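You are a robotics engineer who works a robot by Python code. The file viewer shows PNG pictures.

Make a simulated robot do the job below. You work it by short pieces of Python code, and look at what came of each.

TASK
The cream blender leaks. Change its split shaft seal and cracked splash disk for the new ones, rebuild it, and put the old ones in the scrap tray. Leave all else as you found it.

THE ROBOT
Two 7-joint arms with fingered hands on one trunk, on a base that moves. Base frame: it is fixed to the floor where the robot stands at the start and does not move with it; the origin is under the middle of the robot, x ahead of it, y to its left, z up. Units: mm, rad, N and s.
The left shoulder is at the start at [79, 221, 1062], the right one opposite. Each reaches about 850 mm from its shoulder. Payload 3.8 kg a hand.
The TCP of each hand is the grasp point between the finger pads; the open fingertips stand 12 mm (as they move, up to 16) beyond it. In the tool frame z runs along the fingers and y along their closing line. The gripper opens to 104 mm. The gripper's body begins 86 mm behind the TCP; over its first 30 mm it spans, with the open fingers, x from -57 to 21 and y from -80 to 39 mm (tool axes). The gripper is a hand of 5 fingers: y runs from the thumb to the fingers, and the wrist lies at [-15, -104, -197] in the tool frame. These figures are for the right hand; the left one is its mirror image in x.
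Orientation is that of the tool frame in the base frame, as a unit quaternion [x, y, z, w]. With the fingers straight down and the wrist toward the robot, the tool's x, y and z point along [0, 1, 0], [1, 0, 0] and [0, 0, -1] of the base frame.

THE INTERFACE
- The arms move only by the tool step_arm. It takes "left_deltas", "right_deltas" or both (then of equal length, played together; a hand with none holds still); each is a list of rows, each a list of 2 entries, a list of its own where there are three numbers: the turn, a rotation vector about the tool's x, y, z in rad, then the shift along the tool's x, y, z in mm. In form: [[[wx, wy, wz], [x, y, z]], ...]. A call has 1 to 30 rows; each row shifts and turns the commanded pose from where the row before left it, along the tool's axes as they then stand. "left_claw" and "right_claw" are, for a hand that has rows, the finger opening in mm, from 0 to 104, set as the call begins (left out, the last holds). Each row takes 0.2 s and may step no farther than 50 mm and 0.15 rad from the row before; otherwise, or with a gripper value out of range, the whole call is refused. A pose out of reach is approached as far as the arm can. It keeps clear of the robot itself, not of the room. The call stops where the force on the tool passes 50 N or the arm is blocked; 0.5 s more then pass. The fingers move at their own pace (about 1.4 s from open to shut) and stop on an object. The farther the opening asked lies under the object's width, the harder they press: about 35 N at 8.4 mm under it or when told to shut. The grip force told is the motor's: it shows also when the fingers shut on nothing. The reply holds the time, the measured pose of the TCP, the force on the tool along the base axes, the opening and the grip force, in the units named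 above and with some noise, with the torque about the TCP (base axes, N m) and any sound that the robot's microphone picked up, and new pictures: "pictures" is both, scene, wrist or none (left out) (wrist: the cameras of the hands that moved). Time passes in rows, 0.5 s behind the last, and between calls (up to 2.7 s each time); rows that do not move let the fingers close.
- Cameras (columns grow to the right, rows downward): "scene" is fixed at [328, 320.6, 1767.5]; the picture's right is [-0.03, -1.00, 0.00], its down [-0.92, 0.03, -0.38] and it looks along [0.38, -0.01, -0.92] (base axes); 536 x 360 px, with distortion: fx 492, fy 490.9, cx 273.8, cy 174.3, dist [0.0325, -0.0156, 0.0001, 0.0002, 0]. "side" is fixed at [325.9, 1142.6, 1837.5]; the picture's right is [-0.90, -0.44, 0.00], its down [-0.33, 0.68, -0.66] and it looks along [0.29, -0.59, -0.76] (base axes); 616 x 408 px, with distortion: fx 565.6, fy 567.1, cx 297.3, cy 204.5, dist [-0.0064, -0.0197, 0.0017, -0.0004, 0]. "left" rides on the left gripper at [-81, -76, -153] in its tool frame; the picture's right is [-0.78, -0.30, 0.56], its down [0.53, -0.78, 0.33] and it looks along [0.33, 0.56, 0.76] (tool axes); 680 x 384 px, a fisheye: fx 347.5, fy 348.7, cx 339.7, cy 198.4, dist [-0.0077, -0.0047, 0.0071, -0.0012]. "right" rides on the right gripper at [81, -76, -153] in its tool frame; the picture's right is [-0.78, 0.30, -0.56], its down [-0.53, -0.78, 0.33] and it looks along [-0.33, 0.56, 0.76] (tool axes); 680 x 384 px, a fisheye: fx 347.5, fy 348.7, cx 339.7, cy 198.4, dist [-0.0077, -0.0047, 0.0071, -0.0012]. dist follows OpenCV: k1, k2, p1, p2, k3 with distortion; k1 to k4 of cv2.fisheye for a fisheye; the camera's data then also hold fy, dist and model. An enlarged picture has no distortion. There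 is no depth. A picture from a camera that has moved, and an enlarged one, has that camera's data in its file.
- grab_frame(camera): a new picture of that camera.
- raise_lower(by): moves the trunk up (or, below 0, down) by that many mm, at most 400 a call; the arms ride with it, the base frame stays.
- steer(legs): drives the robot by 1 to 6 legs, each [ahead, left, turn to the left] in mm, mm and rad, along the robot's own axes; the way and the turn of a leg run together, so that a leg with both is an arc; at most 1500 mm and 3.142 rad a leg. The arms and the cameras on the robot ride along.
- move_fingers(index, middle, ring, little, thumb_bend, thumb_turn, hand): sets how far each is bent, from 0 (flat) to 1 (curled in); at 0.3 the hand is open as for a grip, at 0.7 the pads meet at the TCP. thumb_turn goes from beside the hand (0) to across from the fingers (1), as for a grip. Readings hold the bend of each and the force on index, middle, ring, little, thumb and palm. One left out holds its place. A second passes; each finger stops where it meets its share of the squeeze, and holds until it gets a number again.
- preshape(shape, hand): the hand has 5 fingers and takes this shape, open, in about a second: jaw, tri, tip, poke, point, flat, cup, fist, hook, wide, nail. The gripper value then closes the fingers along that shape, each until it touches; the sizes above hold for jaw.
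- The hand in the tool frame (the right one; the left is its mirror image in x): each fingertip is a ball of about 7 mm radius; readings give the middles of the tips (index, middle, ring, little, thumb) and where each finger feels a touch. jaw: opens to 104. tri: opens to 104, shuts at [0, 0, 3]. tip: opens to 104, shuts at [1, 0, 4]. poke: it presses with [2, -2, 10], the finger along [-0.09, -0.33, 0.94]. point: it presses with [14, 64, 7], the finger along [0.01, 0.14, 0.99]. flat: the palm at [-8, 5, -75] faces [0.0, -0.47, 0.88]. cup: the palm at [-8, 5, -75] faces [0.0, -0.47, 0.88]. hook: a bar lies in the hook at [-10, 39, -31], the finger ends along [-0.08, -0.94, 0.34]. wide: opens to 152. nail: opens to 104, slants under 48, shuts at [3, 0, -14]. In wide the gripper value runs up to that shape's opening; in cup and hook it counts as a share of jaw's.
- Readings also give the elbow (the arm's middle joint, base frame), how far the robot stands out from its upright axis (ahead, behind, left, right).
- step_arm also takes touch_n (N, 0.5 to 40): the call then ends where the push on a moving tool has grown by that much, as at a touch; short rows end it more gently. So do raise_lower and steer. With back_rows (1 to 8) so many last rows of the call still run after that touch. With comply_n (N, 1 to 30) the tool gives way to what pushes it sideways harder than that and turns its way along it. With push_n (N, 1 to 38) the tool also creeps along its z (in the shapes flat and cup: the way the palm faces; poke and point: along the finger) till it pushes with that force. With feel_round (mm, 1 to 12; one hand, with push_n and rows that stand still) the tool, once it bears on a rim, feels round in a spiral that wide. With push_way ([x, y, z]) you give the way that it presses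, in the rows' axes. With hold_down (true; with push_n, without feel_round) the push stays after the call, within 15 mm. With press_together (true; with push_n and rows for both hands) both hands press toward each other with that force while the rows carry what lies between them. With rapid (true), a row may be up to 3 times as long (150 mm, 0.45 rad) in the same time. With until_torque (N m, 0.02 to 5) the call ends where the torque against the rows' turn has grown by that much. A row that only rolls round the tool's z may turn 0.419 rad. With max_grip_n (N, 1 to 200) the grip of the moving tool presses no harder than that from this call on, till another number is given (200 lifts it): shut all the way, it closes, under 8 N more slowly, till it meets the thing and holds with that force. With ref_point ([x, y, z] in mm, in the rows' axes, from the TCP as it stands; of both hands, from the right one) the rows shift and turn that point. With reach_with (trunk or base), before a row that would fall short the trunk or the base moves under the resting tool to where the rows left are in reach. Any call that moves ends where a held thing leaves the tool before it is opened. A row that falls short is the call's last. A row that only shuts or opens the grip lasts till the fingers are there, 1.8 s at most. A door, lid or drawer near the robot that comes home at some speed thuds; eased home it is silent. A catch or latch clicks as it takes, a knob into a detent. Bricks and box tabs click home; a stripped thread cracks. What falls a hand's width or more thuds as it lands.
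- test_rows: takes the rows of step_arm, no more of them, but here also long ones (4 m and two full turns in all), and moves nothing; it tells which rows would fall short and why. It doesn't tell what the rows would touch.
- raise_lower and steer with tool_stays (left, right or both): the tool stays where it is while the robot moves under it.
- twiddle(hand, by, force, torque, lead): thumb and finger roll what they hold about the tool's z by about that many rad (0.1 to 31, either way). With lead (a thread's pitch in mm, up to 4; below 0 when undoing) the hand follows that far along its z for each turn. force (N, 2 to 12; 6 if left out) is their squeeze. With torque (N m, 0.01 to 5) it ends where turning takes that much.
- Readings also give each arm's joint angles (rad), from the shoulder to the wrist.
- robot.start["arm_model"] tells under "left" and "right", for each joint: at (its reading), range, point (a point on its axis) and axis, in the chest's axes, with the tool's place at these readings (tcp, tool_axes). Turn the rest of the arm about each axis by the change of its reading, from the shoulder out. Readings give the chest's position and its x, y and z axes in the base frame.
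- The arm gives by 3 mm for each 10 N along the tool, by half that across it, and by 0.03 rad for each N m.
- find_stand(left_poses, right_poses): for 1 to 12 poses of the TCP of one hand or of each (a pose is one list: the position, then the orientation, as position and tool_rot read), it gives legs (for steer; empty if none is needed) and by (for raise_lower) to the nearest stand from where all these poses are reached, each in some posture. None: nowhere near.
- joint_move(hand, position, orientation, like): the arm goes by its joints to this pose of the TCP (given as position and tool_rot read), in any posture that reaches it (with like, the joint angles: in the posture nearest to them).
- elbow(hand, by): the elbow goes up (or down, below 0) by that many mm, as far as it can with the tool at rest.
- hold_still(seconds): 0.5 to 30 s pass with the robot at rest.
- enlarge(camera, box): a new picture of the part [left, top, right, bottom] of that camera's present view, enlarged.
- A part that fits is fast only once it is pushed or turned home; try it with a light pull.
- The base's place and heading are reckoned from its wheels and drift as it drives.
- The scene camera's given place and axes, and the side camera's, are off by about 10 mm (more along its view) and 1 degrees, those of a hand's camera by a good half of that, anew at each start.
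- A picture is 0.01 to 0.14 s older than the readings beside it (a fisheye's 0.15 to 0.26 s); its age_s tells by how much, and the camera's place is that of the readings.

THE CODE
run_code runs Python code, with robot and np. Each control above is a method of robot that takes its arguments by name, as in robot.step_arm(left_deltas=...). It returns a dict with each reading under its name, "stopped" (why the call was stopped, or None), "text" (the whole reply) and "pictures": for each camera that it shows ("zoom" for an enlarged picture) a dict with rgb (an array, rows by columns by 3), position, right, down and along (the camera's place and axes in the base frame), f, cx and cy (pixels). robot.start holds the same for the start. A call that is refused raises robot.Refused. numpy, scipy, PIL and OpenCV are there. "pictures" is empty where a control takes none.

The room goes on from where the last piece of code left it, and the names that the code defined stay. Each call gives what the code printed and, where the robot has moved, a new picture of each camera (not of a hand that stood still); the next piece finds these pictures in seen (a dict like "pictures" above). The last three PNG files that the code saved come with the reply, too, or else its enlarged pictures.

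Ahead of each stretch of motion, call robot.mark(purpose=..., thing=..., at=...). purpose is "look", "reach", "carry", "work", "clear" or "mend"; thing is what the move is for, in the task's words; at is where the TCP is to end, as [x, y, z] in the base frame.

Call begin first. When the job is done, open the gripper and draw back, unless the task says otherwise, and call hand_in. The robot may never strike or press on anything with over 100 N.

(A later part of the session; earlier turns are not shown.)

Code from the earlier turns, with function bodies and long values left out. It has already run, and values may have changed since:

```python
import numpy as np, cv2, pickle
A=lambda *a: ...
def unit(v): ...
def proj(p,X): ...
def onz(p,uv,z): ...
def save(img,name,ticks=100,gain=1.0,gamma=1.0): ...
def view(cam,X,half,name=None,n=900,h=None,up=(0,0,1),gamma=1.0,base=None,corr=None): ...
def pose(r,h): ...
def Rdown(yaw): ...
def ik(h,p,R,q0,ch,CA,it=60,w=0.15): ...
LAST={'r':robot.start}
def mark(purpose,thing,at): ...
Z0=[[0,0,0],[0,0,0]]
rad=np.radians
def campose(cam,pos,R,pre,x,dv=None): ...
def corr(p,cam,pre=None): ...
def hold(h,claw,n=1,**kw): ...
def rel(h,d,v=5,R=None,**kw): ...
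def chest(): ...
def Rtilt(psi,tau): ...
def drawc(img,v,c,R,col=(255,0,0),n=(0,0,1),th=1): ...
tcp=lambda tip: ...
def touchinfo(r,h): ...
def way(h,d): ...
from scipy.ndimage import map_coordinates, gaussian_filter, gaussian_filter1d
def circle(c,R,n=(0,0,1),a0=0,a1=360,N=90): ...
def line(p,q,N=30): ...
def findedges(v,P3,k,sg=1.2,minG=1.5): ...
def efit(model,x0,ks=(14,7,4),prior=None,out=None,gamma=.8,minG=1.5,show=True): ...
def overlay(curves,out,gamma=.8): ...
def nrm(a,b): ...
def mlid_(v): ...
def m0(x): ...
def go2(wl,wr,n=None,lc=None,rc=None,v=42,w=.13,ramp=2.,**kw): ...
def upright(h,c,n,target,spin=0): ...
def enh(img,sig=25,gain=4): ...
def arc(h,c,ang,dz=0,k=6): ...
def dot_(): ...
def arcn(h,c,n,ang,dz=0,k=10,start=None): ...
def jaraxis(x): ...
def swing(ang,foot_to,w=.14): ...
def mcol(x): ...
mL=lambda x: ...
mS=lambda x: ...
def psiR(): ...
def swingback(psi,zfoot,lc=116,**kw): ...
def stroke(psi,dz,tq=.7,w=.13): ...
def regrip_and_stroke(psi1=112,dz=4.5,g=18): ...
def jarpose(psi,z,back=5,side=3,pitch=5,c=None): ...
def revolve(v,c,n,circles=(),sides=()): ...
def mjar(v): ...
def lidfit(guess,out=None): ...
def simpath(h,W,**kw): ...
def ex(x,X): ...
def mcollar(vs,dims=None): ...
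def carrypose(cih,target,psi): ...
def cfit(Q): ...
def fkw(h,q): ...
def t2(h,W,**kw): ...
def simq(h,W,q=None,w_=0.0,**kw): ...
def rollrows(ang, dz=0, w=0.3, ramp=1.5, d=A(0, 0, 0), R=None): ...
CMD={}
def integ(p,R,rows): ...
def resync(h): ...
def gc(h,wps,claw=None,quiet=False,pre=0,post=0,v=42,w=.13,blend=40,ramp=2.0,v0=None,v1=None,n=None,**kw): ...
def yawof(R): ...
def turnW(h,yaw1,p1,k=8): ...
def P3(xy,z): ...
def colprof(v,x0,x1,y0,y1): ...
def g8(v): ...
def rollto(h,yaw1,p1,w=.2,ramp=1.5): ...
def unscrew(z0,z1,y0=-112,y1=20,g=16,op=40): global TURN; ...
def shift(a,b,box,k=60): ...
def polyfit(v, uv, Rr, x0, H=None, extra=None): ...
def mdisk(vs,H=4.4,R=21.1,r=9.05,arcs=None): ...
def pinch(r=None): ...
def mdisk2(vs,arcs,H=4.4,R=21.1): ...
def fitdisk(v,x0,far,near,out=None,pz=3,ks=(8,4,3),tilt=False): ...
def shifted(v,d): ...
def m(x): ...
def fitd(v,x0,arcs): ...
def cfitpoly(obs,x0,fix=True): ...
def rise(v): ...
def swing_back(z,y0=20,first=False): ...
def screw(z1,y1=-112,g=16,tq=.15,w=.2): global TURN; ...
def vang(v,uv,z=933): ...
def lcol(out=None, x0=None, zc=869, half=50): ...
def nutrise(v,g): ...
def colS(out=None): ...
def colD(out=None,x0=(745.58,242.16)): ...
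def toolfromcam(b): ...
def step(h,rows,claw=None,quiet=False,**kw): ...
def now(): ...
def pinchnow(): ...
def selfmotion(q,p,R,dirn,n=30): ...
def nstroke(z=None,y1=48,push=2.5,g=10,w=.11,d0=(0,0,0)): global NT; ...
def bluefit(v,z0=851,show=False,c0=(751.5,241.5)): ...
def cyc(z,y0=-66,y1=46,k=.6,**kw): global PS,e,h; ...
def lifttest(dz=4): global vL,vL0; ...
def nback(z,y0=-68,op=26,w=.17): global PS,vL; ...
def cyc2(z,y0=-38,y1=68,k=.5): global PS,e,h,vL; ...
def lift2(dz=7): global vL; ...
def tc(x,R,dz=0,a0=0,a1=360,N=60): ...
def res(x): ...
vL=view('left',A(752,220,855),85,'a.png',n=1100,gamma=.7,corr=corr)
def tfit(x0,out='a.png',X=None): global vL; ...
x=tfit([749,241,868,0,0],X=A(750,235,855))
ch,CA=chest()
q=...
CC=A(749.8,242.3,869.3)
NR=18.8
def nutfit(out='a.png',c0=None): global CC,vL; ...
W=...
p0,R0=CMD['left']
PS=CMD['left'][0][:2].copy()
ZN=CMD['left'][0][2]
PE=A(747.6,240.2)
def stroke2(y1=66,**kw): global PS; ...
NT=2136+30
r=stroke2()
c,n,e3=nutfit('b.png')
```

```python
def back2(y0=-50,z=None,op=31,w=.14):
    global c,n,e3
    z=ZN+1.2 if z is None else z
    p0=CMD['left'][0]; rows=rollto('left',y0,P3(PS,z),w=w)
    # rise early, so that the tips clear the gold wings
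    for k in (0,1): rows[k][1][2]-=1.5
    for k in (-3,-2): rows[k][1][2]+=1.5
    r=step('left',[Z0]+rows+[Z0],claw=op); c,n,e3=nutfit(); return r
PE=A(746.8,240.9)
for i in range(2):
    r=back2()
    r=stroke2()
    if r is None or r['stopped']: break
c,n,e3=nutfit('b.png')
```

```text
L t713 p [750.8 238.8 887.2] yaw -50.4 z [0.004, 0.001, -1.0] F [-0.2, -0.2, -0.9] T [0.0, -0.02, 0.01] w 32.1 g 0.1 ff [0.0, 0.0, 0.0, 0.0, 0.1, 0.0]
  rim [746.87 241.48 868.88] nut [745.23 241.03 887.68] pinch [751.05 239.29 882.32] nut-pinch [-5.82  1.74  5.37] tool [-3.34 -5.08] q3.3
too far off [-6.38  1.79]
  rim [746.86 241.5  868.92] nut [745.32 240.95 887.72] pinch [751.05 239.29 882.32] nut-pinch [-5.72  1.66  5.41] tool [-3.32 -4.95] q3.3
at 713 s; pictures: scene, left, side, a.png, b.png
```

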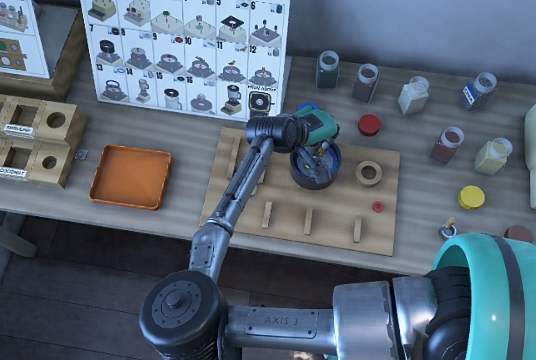

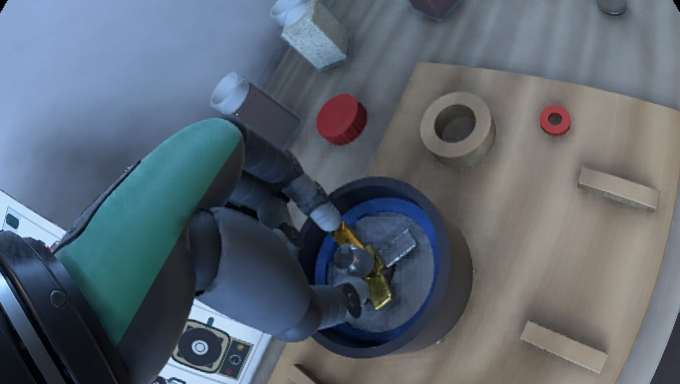

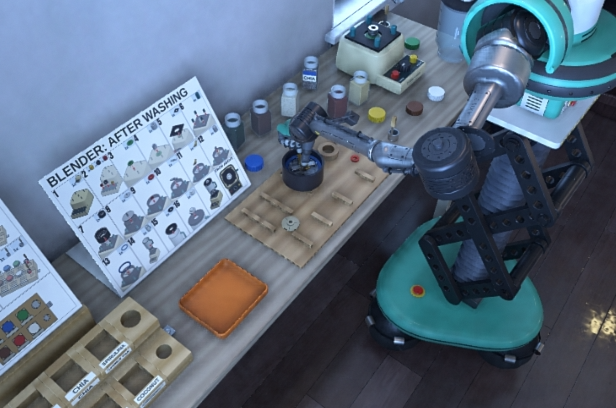

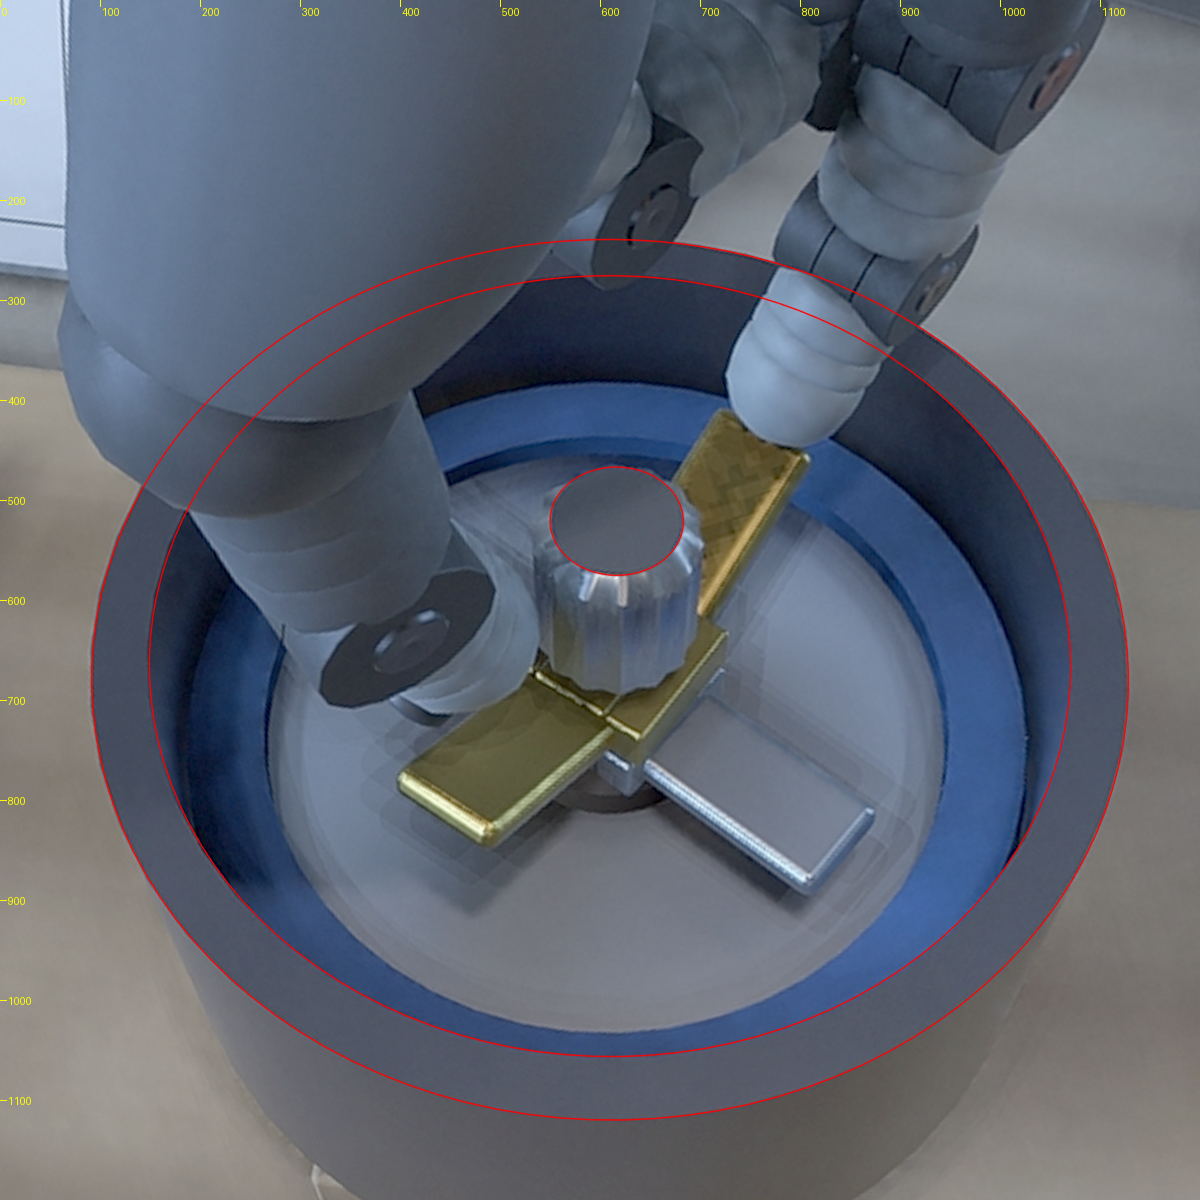

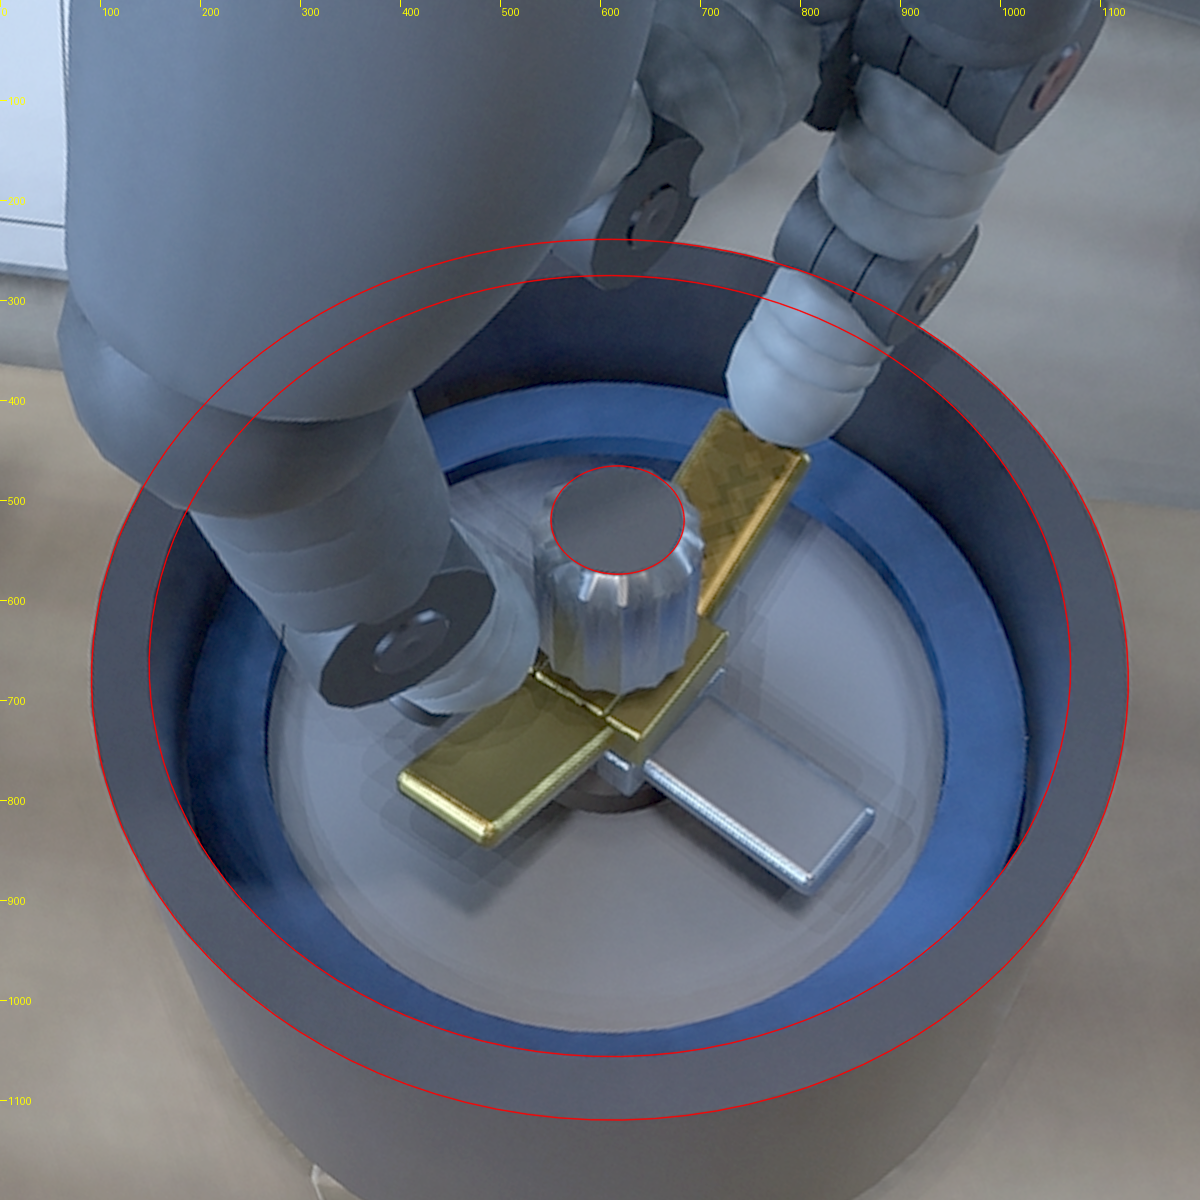

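```python
NH=[]
def stroke2(y1=66,goal=A(747.5,241.3),**kw):
    global PS,PE
    d=e3[:2]-(CMD['left'][1]@A(0,.6,0))[:2]; m=np.linalg.norm(d)
    if m>7.5: print('too far off',d); return None
    PE=n[:2]+np.clip((goal-n[:2])*.3,-.7,.7); PS=PE.copy(); d=d*.85
    if m>2.2: gc('left',[(CMD['left'][0]+P3(d,0),CMD['left'][1])],n=1,claw=24); d=d*0
    r=nstroke(y1=y1,w=.125,d0=(d[0],d[1],0),**kw)
    print('   ',round(NT),'touch',r.get('left_touch'),A(r['left_fingertips'])[[0,4]].tolist()); return r
ZN=884.4
r=stroke2()
if r is not None and not r['stopped']:
    r=back2(); r=stroke2()
c,n,e3=nutfit('b.png')
```

```text
L t713 p [744.4 242.2 886.1] yaw -50.3 z [0.004, -0.001, -1.0] F [-0.6, 0.4, -0.5] T [0.01, 0.0, -0.03] w 28.2 g 3.3 ff [0.0, 0.0, 0.0, 0.0, 0.1, 0.1]
L t719 p [745.1 240.6 883.3] yaw 66.0 z [-0.003, -0.005, -1.0] F [-0.1, -0.1, 1.4] T [0.02, 0.02, -0.02] w 14.7 g 10.0 ff [8.8, 0.1, 0.0, 0.0, 8.3, 0.1]
    2398 touch [[-0.9, 7.4, 3.3], None, None, None, [-0.8, -8.2, 1.0]] [[-1.6, 9.6, 3.0], [-0.3, -14.0, 1.7]]
L t724 p [745.1 240.  885.1] yaw -50.1 z [0.001, 0.003, -1.0] F [-0.8, -0.7, 0.1] T [0.01, -0.03, 0.0] w 33.3 g 0.1 ff [0.1, 0.0, 0.1, 0.0, 0.0, 0.0]
  rim [744.79 241.25 868.94] nut [744.12 240.08 887.74] pinch [743.96 241.68 882.1 ] nut-pinch [ 0.16 -1.6   5.64] tool [-0.91  1.33] q3.5
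L t730 p [744.1 240.5 882. ] yaw 66.0 z [-0.004, 0.001, -1.0] F [0.5, -0.4, 2.5] T [0.01, 0.01, 0.0] w 16.2 g 10.1 ff [8.2, 0.1, 0.0, 0.0, 8.1, 0.1]
    2514 touch [[0.2, 7.6, 2.8], None, None, None, [-0.7, -7.7, 1.9]] [[-1.0, 12.0, 3.1], [-1.0, -13.5, 2.3]]
  rim [745.65 242.99 868.45] nut [745.1  241.41 887.25] pinch [745.62 239.71 878.84] nut-pinch [-0.52  1.7   8.41] tool [1.17 1.34] q3.6
at 730 s; pictures: scene, left, side, a.png, b.png
```

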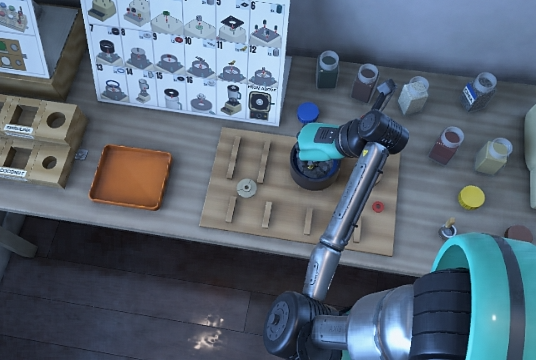

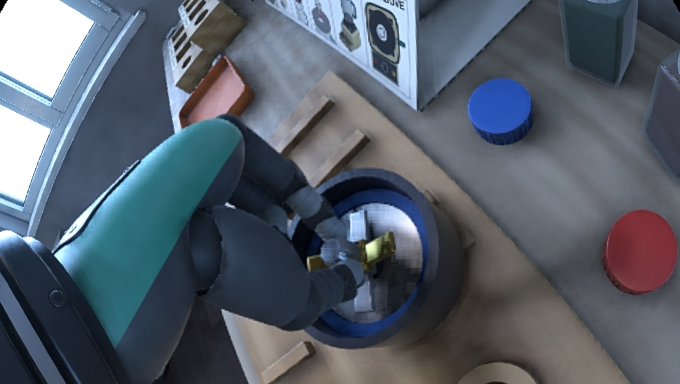

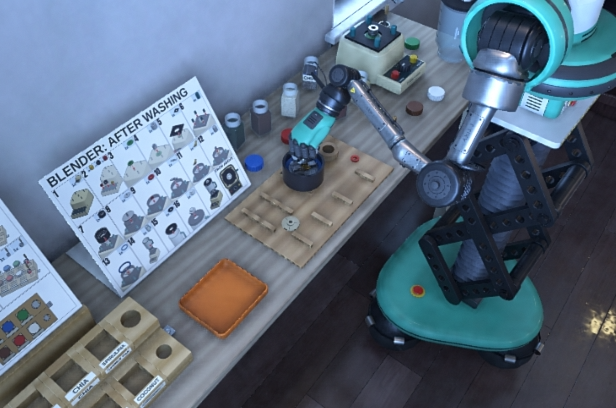

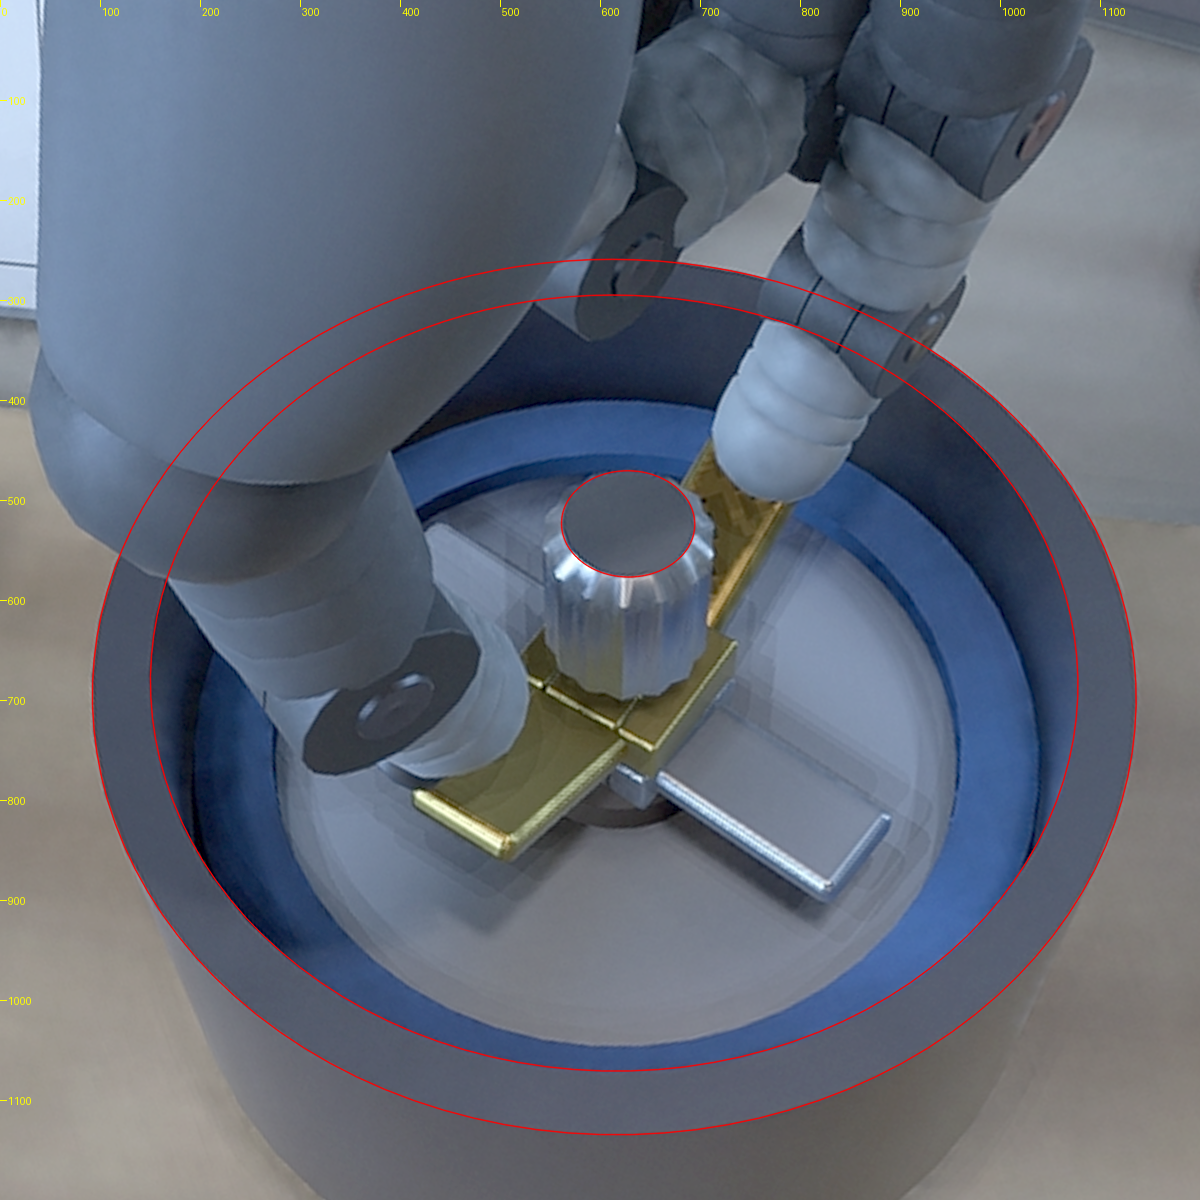

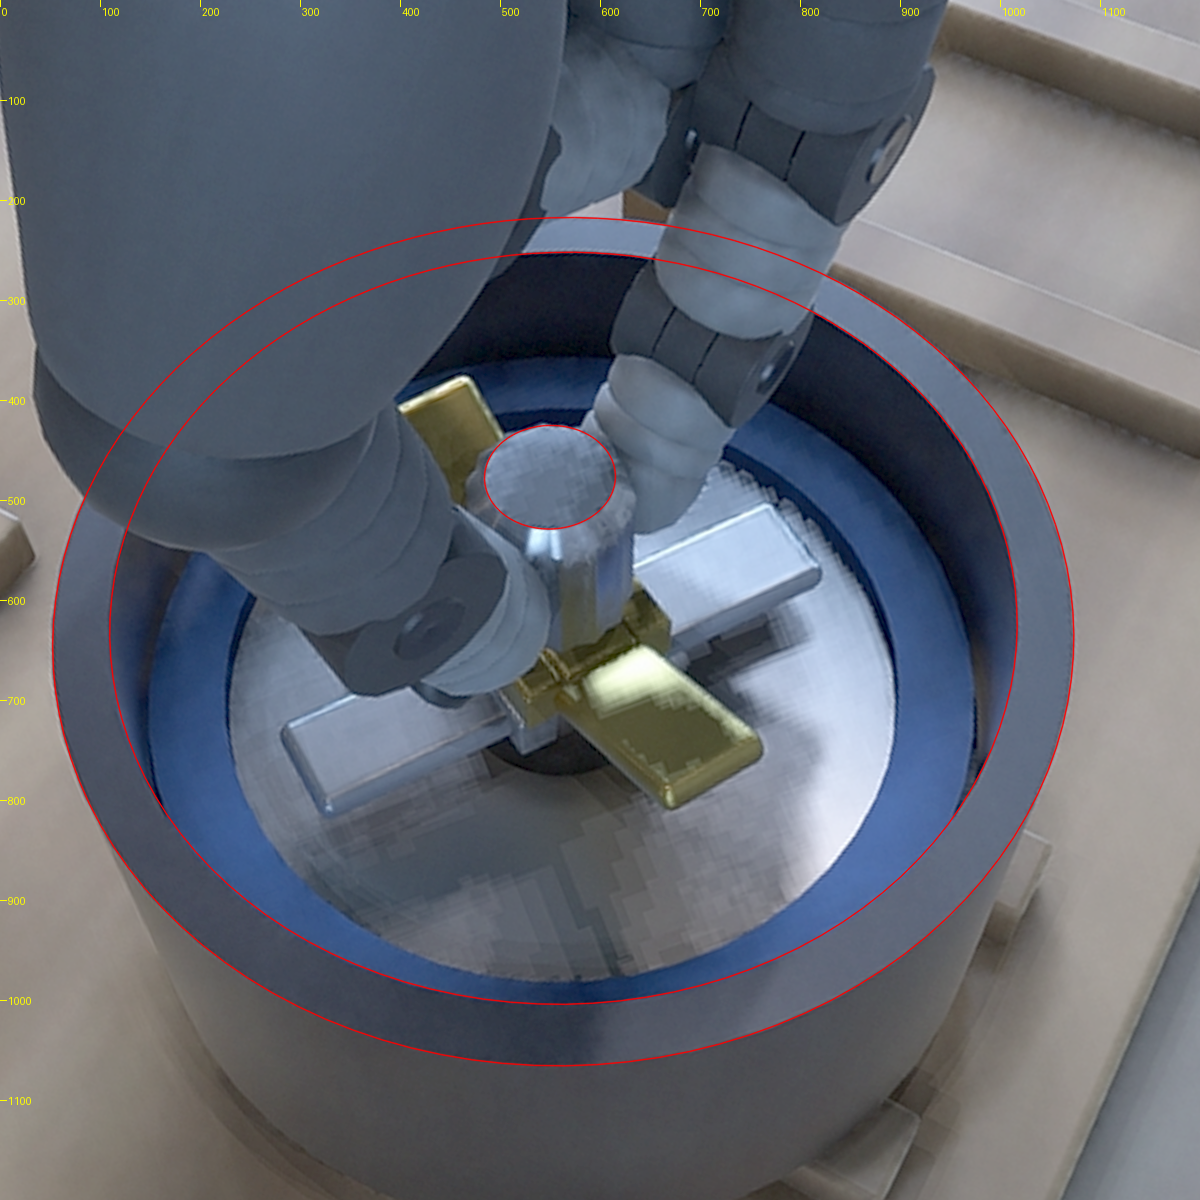

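```python
PNUT=(CMD['left'][0].copy(),now()[0],NT,n.copy(),c.copy())
r=gc('left',[(CMD['left'][0]+A(0,0,7),CMD['left'][1])],n=3,post=2); print(r.get('left_mean force'))
c,n,e3=nutfit('b.png')
vL2=view('left',A(746,241,872),36,'a.png',n=1000,gamma=.7,corr=corr)
```

```text
L t731 p [744.4 240.6 888.3] yaw 65.9 z [-0.002, -0.002, -1.0] F [-0.5, 0.0, 0.2] T [0.03, 0.02, -0.02] w 16.2 g 9.8 ff [8.1, 0.0, 0.0, 0.1, 8.1, 0.0]
[-0.26, 0.13, 0.01]
  rim [744.08 241.26 868.98] nut [741.95 243.72 887.78] pinch [744.11 237.87 885.38] nut-pinch [-2.17  5.85  2.4 ] tool [4.36 4.47] q3.6
at 731 s; pictures: scene, left, side, b.png, a.png
```

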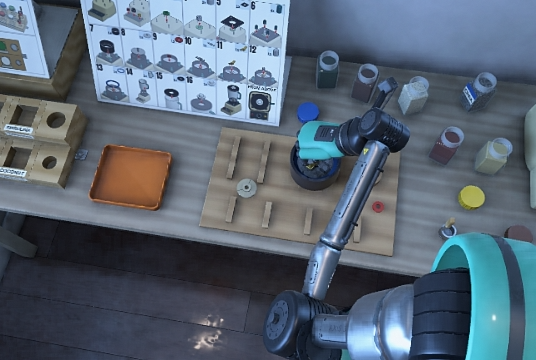

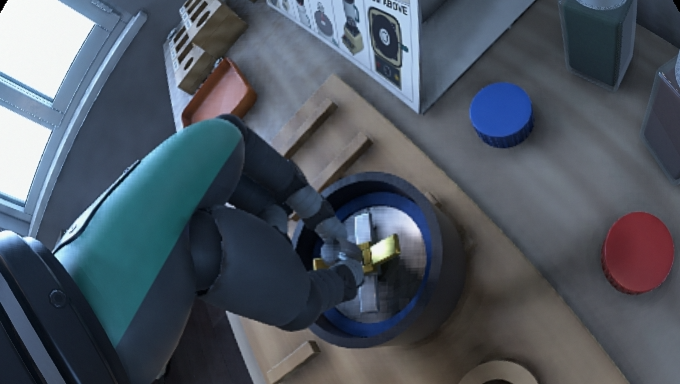

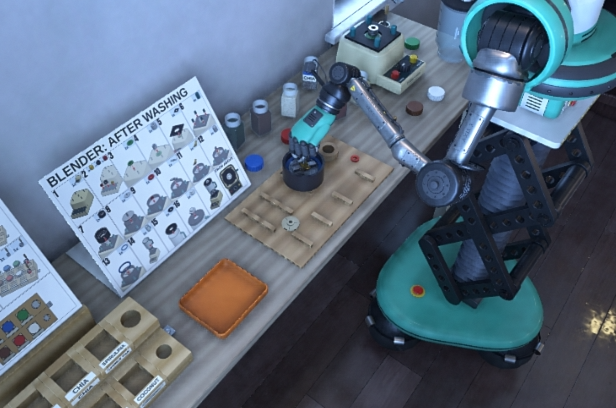

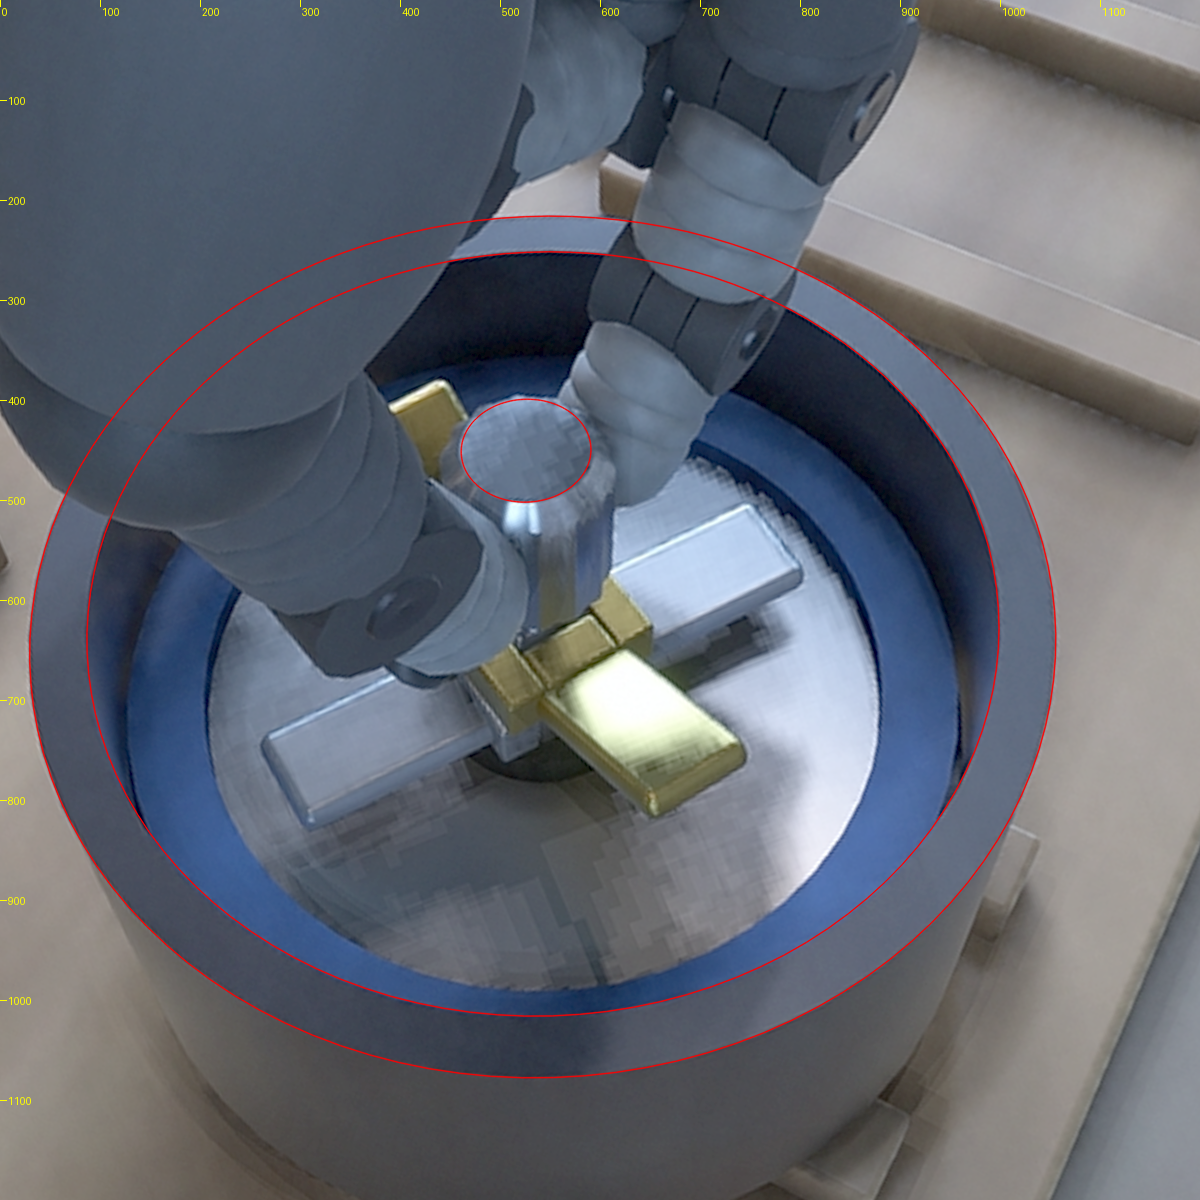

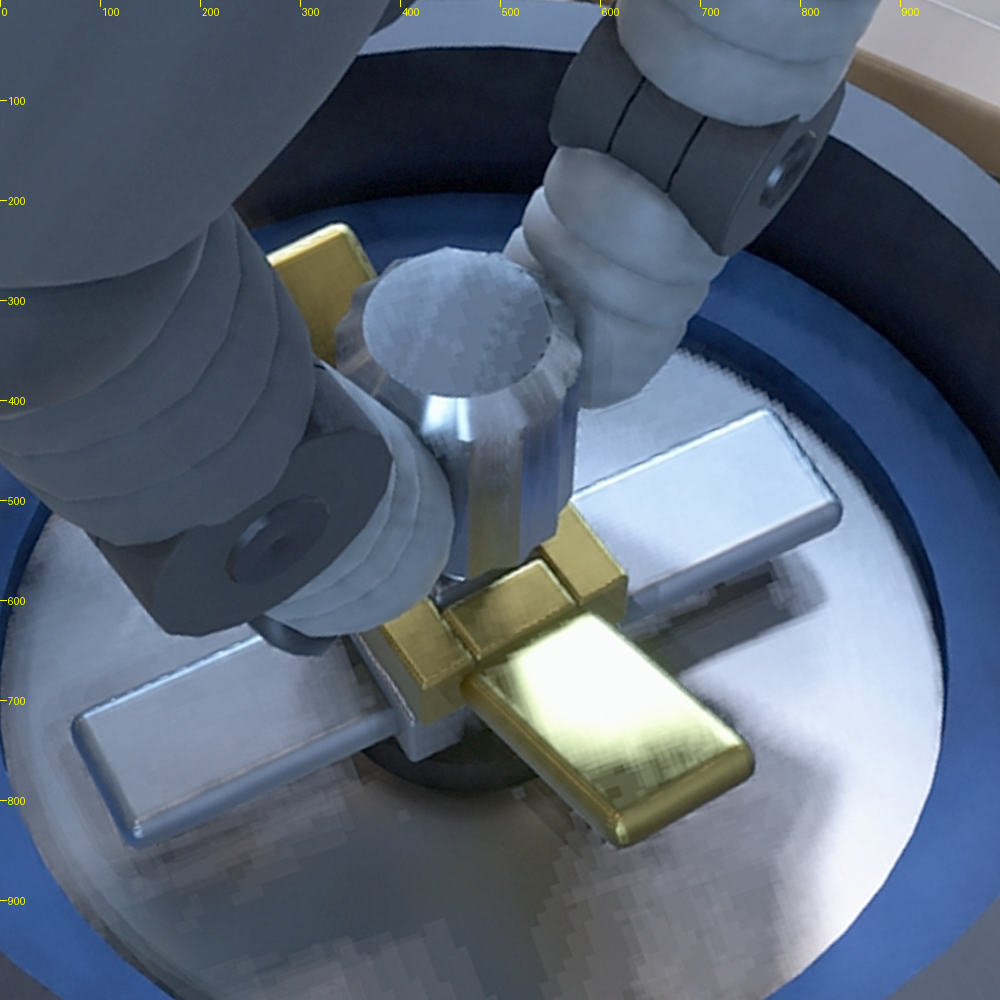

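```python
ch,CA=chest(); q0=A(LAST['r']['left_joint angles']); print(q0)
for nm,p,y in (('nut',(672,305,821),58),('nut',(672,305,880),58),('S3',(626,262,825),62),('S3',(626,262,870),62),('S3',(626,262,825),79),('S2',(643,346,825),62),('S2',(643,346,870),62),('S2',(643,346,825),-85),('S3',(626,262,825),-85),('S3',(626,262,870),-85),('L2',(745,353,825),70),('seal',(656,114,818),-50),('seal',(656,114,850),-50)):
    q=q0
    for u in np.linspace(0,1,12)[1:]:
        s=ik('left',CMD['left'][0]*(1-u)+A(p)*u,Rdown(rad(66*(1-u)+y*u)),q,ch,CA,it=30,w=0.05); q=s[0]
    print(nm,p,y,q,round(s[1],1),round(s[2],2),s[3][3], t2('left',[(A(744,241,910),Rdown(rad(66))),(A(p)+A(0,0,30),Rdown(rad(y))),(A(p),Rdown(rad(y)))],w=.149)[1][:110])
```

```text
[-0.1   0.53  0.01  2.1  -0.12 -1.88  1.44]
nut (672, 305, 821) 58 [-0.45  0.13  0.37  2.17 -0.27 -1.39  1.03] 0.0 0.35 [275.62 220.48 994.07] every row is in reach
nut (672, 305, 880) 58 [-0.38  0.08  0.44  2.31 -0.26 -1.54  0.88] 0.0 0.2 [288.37 203.47 985.73] every row is in reach
S3 (626, 262, 825) 62 [-0.58  0.06  0.24  2.31 -0.41 -1.45  1.19] 0.0 0.21 [ 236.16  206.91 1008.27] every row is in reach
S3 (626, 262, 870) 62 [-0.55  0.02  0.28  2.43 -0.4  -1.56  1.07] 0.0 0.09 [ 241.29  193.69 1002.82] every row is in reach
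S3 (626, 262, 825) 79 [-0.45 -0.03  0.24  2.24 -0.55 -1.63  1.33] 0.0 0.27 [263.83 170.87 989.56] every row is in reach
S2 (643, 346, 825) 62 [-0.52  0.1   0.5   2.19 -0.2  -1.36  1.01] 0.0 0.32 [ 254.48  221.09 1002.89] every row is in reach
S2 (643, 346, 870) 62 [-0.48  0.08  0.56  2.31 -0.18 -1.48  0.91] 0.0 0.2 [262.6  213.07 997.19] every row is in reach
S2 (643, 346, 825) -85 [-0.57  0.77  0.6   1.6   1.57 -1.5  -1.71] 0.0 0.5 [ 333.9   377.69 1084.15] every row is in reach
S3 (626, 262, 825) -85 [-0.6   0.63  0.54  1.87  1.44 -1.45 -1.52] 0.0 0.55 [ 305.57  354.52 1064.92] every row is in reach
S3 (626, 262, 870) -85 [-0.64  0.66  0.63  1.98  1.5  -1.51 -1.44] 0.0 0.49 [ 302.67  362.77 1075.11] every row is in reach
L2 (745, 353, 825) 70 [-0.08  0.13  0.48  1.87 -0.38 -1.47  1.  ] 0.0 0.53 [375.86 197.48 972.08] every row is in reach
seal (656, 114, 818) -50 [-0.6   1.24 -0.11  2.18  0.8  -0.51  0.08] 0.0 0.33 [ 404.94  422.16 1165.  ] every row is in reach
seal (656, 114, 850) -50 [-0.68  0.96  0.14  2.27  0.92 -0.78 -0.2 ] 0.0 0.25 [ 346.91  401.55 1117.71] every row is in reach
at 731 s; pictures: scene, side
```

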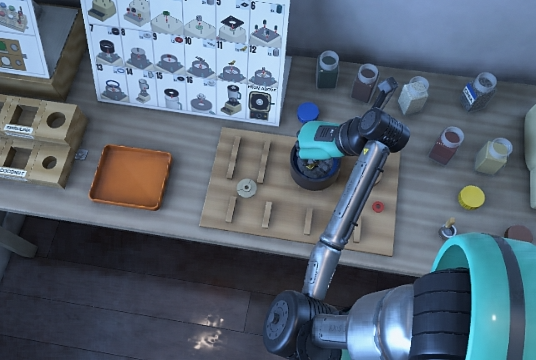

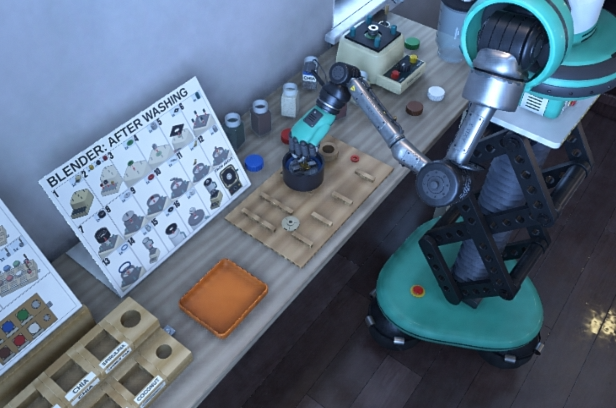

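```python
mark('carry','cap nut',[672,305,822])
p0,R0=CMD['left']; R1=Rdown(rad(58))
r=gc('left',[(p0+A(0,0,16),R0),(A(700,281,900),R1),(A(672,305,872),R1),(A(672,305,830),R1)],blend=14,v=24)
vS=view('side',A(672,305,825),40,'a.png',n=800,gamma=.7,corr=corr)
vL=view('left',A(672,305,822),40,'b.png',n=800,gamma=.7,corr=corr)
print(r.get('left_touch'))
```

```text
L t734 p [671.6 305.4 830.4] yaw 57.8 z [0.001, -0.002, -1.0] F [-0.1, -0.2, -0.2] T [0.03, -0.01, 0.04] w 15.5 g 10.5 ff [8.4, 0.0, 0.1, 0.0, 8.2, 0.0]
[[-0.5, 8.1, 1.9], None, None, None, [-0.2, -8.3, 0.6]]
at 734 s; pictures: scene, left, side, a.png, b.png
```

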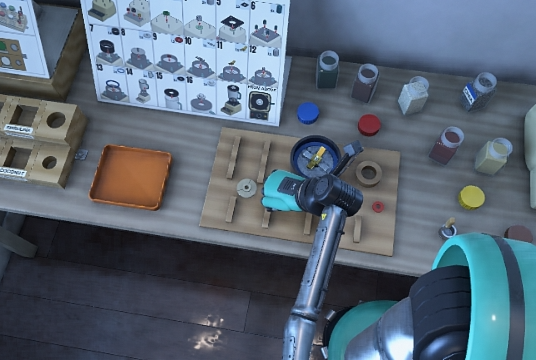

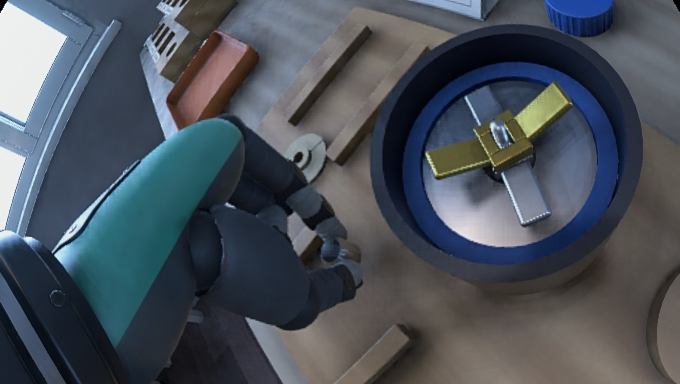

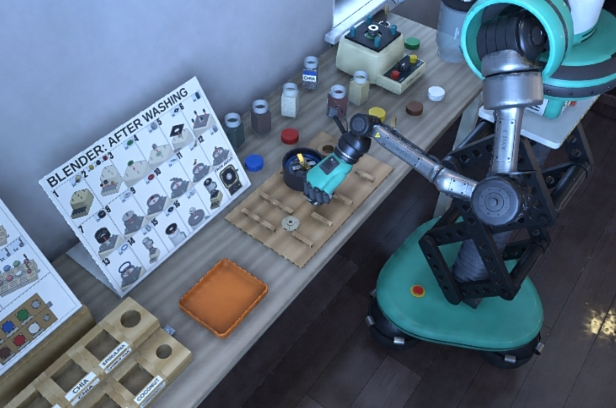

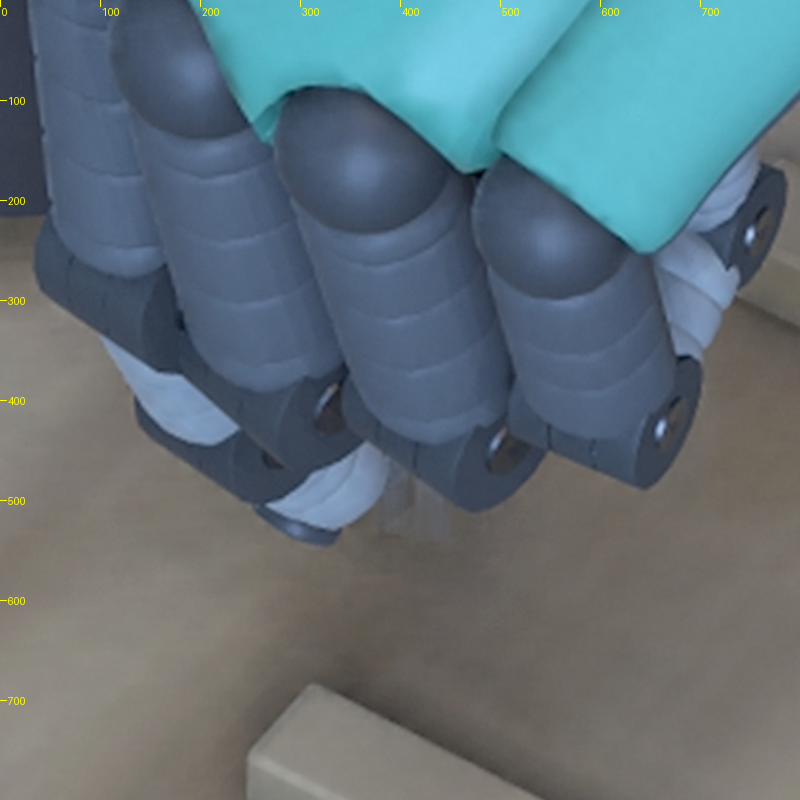

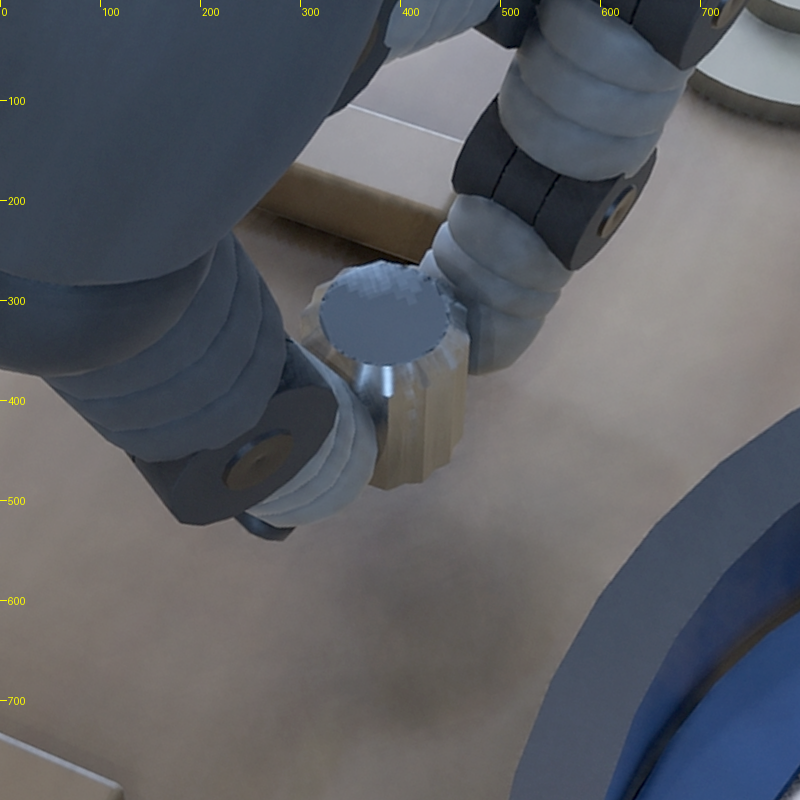

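```python
p0,R0=CMD['left']
r=gc('left',[(p0+A(0,0,-13),R0)],n=8,touch_n=1.8)
PN_PUT=(pose(r,'left')[0].copy(),58)
r=step('left',[Z0,Z0],claw=27)
vL=view('left',A(672,305,820),40,'b.png',n=800,gamma=.7,corr=corr)
vB=view('left',A(745,241,862),36,'a.png',n=1100,gamma=.7,corr=corr)
vC=view('scene',A(745,241,862),36,'c.png',n=900,gamma=.7,corr=corr)
vS=view('side',A(745,241,862),36,n=900,gamma=.7,corr=corr)
```

```text
L t736 p [672.1 306.6 820.2] yaw 57.4 z [0.0, 0.0, -1.0] F [-0.5, -0.5, 0.7] T [0.02, -0.01, 0.01] w 15.6 g 9.5 ff [8.4, 0.1, 0.0, 0.0, 8.4, 0.0]
   stopped: stopped in row 8 (left hand): the force on the tool changed by as much as was asked; the commanded pose now lies on the row's line, as far along as the tool got []
L t737 p [672.2 306.8 819.7] yaw 57.4 z [0.0, 0.0, -1.0] F [0.3, 0.0, 0.5] T [0.0, 0.01, 0.01] w 26.3 g 0.0 ff [0.1, 0.0, 0.0, 0.0, 0.1, 0.1]
at 737 s; pictures: scene, left, side, b.png, a.png, c.png
```

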